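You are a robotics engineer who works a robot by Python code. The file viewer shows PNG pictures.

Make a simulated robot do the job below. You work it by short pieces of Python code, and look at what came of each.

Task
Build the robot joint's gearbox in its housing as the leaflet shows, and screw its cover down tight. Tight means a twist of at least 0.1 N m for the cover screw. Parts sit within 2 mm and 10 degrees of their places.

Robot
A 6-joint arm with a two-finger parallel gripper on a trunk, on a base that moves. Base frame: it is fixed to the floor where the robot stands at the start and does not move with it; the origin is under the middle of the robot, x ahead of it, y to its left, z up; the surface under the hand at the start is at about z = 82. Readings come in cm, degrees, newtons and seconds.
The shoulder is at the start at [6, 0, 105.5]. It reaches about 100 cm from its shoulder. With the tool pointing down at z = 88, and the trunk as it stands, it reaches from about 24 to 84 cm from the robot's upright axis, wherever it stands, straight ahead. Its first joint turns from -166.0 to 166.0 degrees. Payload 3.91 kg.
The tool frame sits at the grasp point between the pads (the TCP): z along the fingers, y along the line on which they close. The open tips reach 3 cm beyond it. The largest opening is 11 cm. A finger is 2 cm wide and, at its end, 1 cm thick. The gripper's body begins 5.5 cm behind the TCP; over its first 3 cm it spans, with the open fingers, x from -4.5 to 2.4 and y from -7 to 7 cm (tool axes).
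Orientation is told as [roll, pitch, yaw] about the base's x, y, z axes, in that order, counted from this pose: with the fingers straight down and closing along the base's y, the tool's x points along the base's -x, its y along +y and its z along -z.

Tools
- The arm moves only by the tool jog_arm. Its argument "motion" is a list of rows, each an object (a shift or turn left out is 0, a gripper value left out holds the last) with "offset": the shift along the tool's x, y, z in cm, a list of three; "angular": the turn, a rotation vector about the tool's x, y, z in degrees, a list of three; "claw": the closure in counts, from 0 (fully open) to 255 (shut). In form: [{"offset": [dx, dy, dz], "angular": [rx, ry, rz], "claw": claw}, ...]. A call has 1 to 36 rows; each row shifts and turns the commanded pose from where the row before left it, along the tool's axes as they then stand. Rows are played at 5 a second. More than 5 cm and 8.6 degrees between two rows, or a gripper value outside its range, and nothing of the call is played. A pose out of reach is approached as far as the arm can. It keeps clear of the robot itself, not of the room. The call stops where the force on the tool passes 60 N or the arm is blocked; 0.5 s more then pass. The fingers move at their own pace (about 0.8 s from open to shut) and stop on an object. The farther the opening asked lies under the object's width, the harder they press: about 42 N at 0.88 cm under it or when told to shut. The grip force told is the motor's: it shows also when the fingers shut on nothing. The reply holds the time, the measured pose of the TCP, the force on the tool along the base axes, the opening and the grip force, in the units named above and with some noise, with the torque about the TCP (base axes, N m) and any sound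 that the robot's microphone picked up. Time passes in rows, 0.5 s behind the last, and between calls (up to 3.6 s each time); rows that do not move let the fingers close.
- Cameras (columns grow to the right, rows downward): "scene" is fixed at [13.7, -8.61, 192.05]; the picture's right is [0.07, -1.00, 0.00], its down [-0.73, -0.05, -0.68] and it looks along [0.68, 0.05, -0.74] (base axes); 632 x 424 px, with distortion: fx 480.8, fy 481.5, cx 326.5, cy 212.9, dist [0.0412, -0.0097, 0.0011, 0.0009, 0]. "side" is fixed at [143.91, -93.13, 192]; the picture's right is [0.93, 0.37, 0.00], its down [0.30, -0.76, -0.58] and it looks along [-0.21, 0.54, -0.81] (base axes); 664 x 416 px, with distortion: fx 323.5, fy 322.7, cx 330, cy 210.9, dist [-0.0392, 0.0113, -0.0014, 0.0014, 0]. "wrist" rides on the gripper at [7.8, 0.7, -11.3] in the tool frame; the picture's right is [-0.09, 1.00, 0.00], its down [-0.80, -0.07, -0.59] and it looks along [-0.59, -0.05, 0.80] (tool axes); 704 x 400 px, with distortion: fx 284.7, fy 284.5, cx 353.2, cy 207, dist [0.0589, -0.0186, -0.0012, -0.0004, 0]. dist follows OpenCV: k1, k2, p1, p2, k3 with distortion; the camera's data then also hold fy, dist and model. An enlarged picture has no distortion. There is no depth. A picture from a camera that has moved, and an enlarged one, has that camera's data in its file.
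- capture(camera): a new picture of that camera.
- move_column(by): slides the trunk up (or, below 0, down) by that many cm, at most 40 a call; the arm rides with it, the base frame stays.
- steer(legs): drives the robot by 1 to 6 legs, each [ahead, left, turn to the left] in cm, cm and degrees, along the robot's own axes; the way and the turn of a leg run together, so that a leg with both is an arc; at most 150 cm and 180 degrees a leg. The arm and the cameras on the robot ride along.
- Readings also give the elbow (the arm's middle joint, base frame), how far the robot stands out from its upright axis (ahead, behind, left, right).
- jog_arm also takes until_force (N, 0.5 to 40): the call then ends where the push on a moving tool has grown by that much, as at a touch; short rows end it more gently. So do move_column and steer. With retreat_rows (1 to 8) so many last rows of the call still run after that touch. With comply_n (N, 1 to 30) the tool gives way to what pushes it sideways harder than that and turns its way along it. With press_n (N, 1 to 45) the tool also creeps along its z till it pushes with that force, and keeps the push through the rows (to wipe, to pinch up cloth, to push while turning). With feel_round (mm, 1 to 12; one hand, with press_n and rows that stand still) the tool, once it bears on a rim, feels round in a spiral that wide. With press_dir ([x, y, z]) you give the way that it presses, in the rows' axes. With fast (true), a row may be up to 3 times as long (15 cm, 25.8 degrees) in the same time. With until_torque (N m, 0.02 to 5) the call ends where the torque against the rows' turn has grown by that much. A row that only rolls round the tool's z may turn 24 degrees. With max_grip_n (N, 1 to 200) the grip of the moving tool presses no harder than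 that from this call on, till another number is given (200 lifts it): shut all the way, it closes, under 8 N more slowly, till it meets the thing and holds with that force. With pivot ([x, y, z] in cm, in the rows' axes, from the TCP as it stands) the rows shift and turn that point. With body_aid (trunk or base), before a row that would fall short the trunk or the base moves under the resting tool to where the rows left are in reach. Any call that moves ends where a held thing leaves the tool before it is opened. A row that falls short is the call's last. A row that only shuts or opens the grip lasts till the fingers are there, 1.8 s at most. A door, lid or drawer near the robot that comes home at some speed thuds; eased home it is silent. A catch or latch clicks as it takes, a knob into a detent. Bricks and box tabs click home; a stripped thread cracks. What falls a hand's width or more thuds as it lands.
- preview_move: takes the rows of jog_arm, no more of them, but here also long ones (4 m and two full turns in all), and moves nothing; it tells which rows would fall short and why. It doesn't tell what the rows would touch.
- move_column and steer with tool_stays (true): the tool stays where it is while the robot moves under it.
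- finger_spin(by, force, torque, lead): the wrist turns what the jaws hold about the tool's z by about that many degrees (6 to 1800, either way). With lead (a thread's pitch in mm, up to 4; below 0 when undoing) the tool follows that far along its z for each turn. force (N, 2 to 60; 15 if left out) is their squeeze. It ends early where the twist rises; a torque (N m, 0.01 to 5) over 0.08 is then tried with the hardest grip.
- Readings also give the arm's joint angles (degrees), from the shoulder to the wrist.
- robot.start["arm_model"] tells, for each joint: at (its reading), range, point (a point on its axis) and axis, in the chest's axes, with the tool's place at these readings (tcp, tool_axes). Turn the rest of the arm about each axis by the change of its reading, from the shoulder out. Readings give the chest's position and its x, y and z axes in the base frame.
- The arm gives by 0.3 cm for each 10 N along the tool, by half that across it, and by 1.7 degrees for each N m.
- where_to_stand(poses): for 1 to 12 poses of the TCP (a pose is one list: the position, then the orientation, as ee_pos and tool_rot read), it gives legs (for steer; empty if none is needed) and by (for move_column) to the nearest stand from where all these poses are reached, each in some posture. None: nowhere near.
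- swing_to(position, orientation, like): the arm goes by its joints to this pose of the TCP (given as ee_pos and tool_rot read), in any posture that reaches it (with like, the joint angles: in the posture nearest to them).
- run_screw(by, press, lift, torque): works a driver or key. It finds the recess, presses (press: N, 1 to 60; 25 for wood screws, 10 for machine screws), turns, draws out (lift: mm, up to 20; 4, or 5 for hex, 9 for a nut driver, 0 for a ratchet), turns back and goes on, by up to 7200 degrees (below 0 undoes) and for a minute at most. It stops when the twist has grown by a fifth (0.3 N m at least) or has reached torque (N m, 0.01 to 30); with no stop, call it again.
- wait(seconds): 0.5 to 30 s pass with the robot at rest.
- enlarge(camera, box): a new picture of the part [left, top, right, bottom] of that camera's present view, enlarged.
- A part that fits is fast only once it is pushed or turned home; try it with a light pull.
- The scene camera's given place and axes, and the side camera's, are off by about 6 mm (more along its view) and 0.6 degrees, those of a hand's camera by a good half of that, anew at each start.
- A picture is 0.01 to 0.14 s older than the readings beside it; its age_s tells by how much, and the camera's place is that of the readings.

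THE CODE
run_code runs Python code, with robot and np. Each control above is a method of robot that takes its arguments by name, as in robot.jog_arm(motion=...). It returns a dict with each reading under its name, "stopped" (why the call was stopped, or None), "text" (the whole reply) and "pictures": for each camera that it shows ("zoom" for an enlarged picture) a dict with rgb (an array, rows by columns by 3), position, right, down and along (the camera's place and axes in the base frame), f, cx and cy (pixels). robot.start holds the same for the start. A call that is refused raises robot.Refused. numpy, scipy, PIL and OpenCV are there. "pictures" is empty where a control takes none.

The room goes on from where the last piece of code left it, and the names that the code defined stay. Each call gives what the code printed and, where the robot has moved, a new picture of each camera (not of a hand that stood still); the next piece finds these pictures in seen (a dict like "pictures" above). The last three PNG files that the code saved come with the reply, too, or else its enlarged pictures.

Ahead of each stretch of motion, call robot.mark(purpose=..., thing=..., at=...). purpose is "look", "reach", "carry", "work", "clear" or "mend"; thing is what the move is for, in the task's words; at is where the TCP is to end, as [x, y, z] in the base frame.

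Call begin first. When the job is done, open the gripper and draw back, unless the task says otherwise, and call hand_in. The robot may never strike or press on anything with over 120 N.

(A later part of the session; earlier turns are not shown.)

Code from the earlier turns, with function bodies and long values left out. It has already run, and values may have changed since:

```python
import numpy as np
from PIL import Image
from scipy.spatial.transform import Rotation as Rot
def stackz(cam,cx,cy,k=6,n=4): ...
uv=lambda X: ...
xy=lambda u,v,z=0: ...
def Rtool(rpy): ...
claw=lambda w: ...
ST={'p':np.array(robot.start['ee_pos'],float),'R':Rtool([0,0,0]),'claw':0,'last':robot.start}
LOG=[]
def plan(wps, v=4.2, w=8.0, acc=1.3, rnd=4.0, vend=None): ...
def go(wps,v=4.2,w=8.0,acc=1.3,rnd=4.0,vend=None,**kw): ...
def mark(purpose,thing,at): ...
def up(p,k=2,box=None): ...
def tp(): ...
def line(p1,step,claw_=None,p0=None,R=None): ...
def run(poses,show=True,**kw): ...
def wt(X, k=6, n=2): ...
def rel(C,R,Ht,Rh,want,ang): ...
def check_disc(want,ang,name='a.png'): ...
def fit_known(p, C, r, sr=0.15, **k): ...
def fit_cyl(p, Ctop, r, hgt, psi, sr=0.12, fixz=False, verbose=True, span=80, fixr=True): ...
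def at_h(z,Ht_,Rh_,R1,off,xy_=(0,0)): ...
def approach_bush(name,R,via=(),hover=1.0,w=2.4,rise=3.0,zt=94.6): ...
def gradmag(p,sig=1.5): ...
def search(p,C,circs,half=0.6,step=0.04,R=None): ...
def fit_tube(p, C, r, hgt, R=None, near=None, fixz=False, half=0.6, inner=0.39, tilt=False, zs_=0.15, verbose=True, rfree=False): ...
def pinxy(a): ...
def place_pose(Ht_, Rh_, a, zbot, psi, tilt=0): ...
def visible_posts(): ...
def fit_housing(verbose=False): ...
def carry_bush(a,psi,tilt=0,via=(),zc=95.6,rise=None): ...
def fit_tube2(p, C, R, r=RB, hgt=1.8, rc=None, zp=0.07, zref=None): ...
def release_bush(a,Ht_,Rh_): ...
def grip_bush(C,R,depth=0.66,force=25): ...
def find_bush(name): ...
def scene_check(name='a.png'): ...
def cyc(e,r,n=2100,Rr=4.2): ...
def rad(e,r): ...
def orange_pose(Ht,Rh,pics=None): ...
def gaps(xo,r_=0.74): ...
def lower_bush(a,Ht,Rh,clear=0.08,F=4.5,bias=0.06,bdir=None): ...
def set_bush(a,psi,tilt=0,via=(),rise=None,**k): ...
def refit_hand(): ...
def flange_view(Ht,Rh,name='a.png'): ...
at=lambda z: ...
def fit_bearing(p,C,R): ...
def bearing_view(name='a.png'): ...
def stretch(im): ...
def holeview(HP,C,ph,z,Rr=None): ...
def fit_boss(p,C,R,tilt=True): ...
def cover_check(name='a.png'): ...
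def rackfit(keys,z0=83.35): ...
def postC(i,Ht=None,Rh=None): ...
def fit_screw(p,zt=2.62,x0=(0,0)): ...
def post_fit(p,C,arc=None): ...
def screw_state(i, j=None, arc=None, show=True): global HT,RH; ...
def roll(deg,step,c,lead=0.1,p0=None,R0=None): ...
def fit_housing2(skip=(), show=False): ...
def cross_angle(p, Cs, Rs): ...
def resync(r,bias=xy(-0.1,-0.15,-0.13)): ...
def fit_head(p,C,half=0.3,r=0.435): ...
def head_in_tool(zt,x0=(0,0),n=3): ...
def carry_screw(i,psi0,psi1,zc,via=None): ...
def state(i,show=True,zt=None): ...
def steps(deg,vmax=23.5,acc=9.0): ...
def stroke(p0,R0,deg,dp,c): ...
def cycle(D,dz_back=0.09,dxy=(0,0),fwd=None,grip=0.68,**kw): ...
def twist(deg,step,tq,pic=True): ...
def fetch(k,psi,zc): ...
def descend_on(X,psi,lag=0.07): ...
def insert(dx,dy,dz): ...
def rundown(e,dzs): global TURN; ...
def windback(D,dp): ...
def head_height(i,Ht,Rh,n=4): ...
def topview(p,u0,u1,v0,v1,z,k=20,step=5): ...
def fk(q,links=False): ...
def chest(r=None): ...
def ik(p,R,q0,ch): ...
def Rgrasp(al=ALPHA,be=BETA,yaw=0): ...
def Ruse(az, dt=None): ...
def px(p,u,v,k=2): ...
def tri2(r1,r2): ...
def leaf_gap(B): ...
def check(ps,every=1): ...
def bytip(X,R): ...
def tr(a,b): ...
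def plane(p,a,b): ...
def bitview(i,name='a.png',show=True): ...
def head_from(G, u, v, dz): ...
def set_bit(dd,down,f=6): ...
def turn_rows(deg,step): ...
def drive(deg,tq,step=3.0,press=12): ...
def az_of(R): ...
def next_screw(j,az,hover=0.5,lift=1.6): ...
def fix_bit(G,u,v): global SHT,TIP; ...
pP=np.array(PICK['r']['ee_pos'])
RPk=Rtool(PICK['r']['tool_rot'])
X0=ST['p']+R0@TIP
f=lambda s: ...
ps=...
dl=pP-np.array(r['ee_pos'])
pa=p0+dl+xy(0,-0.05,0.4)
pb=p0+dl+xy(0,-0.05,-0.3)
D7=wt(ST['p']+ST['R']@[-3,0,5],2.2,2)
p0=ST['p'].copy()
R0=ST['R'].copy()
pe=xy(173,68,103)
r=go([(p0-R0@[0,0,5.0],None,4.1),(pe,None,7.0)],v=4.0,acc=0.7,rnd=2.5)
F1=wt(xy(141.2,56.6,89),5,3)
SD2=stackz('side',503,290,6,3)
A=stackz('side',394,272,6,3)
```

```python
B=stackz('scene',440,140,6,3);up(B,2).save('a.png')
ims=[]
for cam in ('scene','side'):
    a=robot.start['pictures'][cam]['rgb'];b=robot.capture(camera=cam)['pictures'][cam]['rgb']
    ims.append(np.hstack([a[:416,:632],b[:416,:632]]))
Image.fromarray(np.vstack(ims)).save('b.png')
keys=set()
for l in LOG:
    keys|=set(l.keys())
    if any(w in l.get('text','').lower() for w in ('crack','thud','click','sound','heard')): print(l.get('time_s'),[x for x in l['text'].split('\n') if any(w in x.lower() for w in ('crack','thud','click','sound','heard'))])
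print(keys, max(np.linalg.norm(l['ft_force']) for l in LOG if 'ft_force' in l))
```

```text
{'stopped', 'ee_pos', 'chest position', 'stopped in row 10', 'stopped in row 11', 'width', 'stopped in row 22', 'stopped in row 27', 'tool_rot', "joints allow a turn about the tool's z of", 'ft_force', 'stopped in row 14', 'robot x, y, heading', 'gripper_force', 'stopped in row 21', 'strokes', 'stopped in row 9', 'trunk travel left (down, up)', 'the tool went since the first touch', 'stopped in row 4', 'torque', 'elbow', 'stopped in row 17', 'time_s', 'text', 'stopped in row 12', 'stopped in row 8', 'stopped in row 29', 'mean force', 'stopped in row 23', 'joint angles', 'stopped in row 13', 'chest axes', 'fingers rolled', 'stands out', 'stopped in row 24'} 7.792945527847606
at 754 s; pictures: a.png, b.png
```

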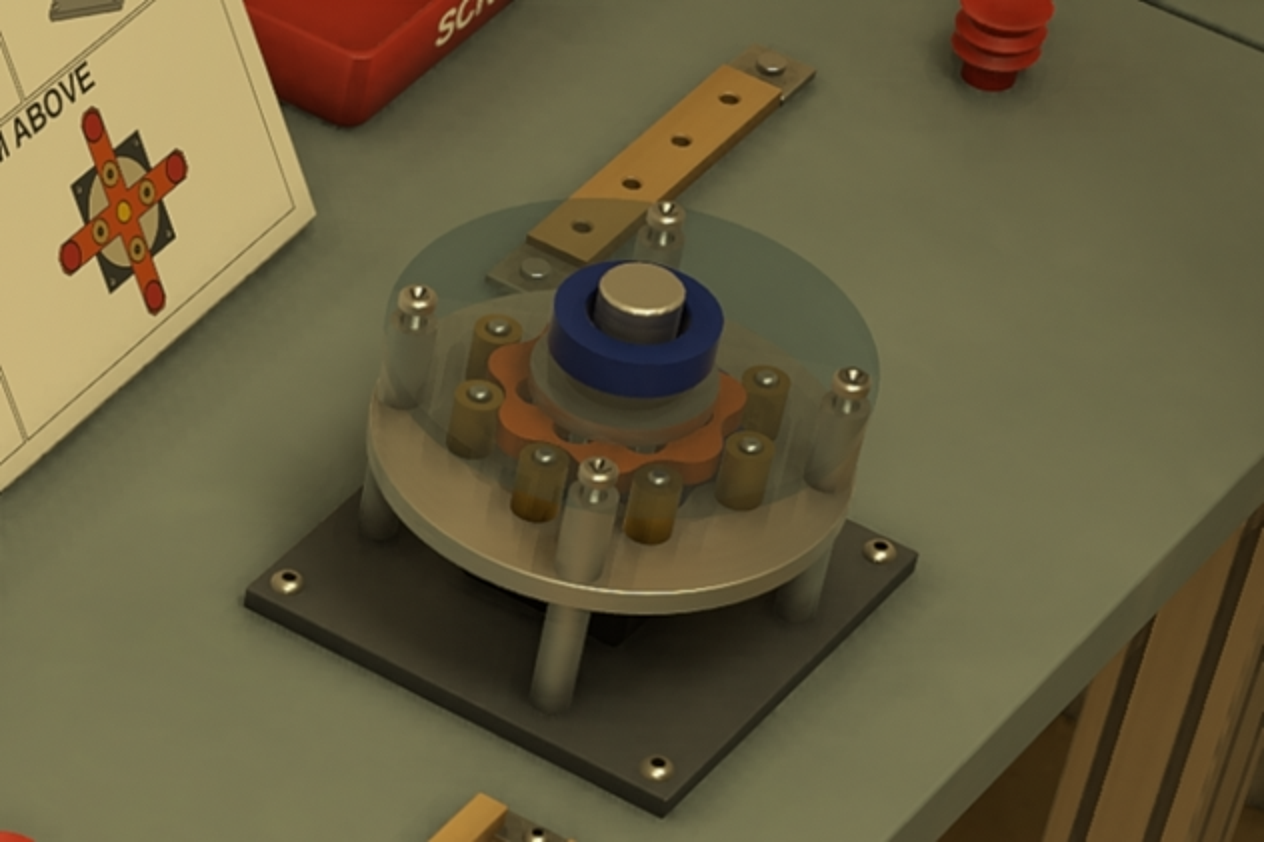

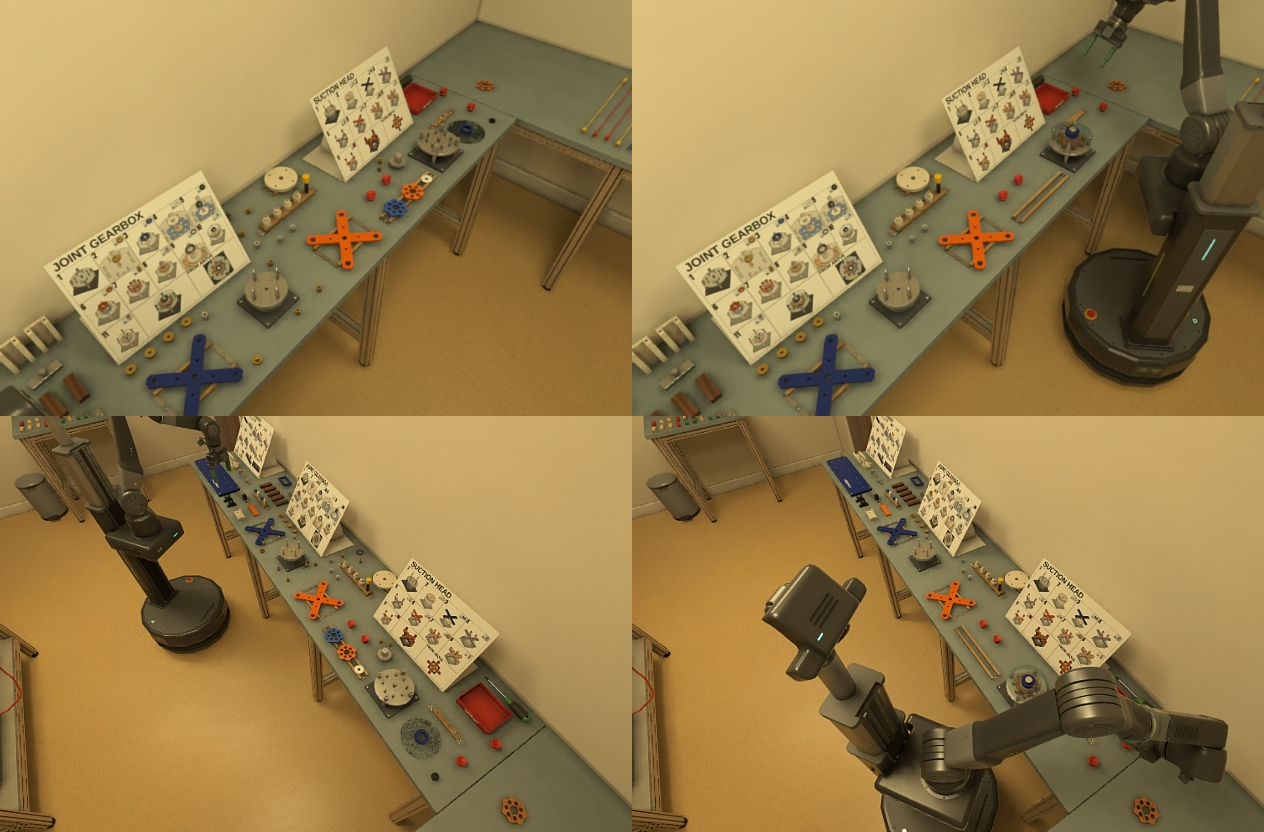

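Request:
hand_in()

```text
Handed in.
```

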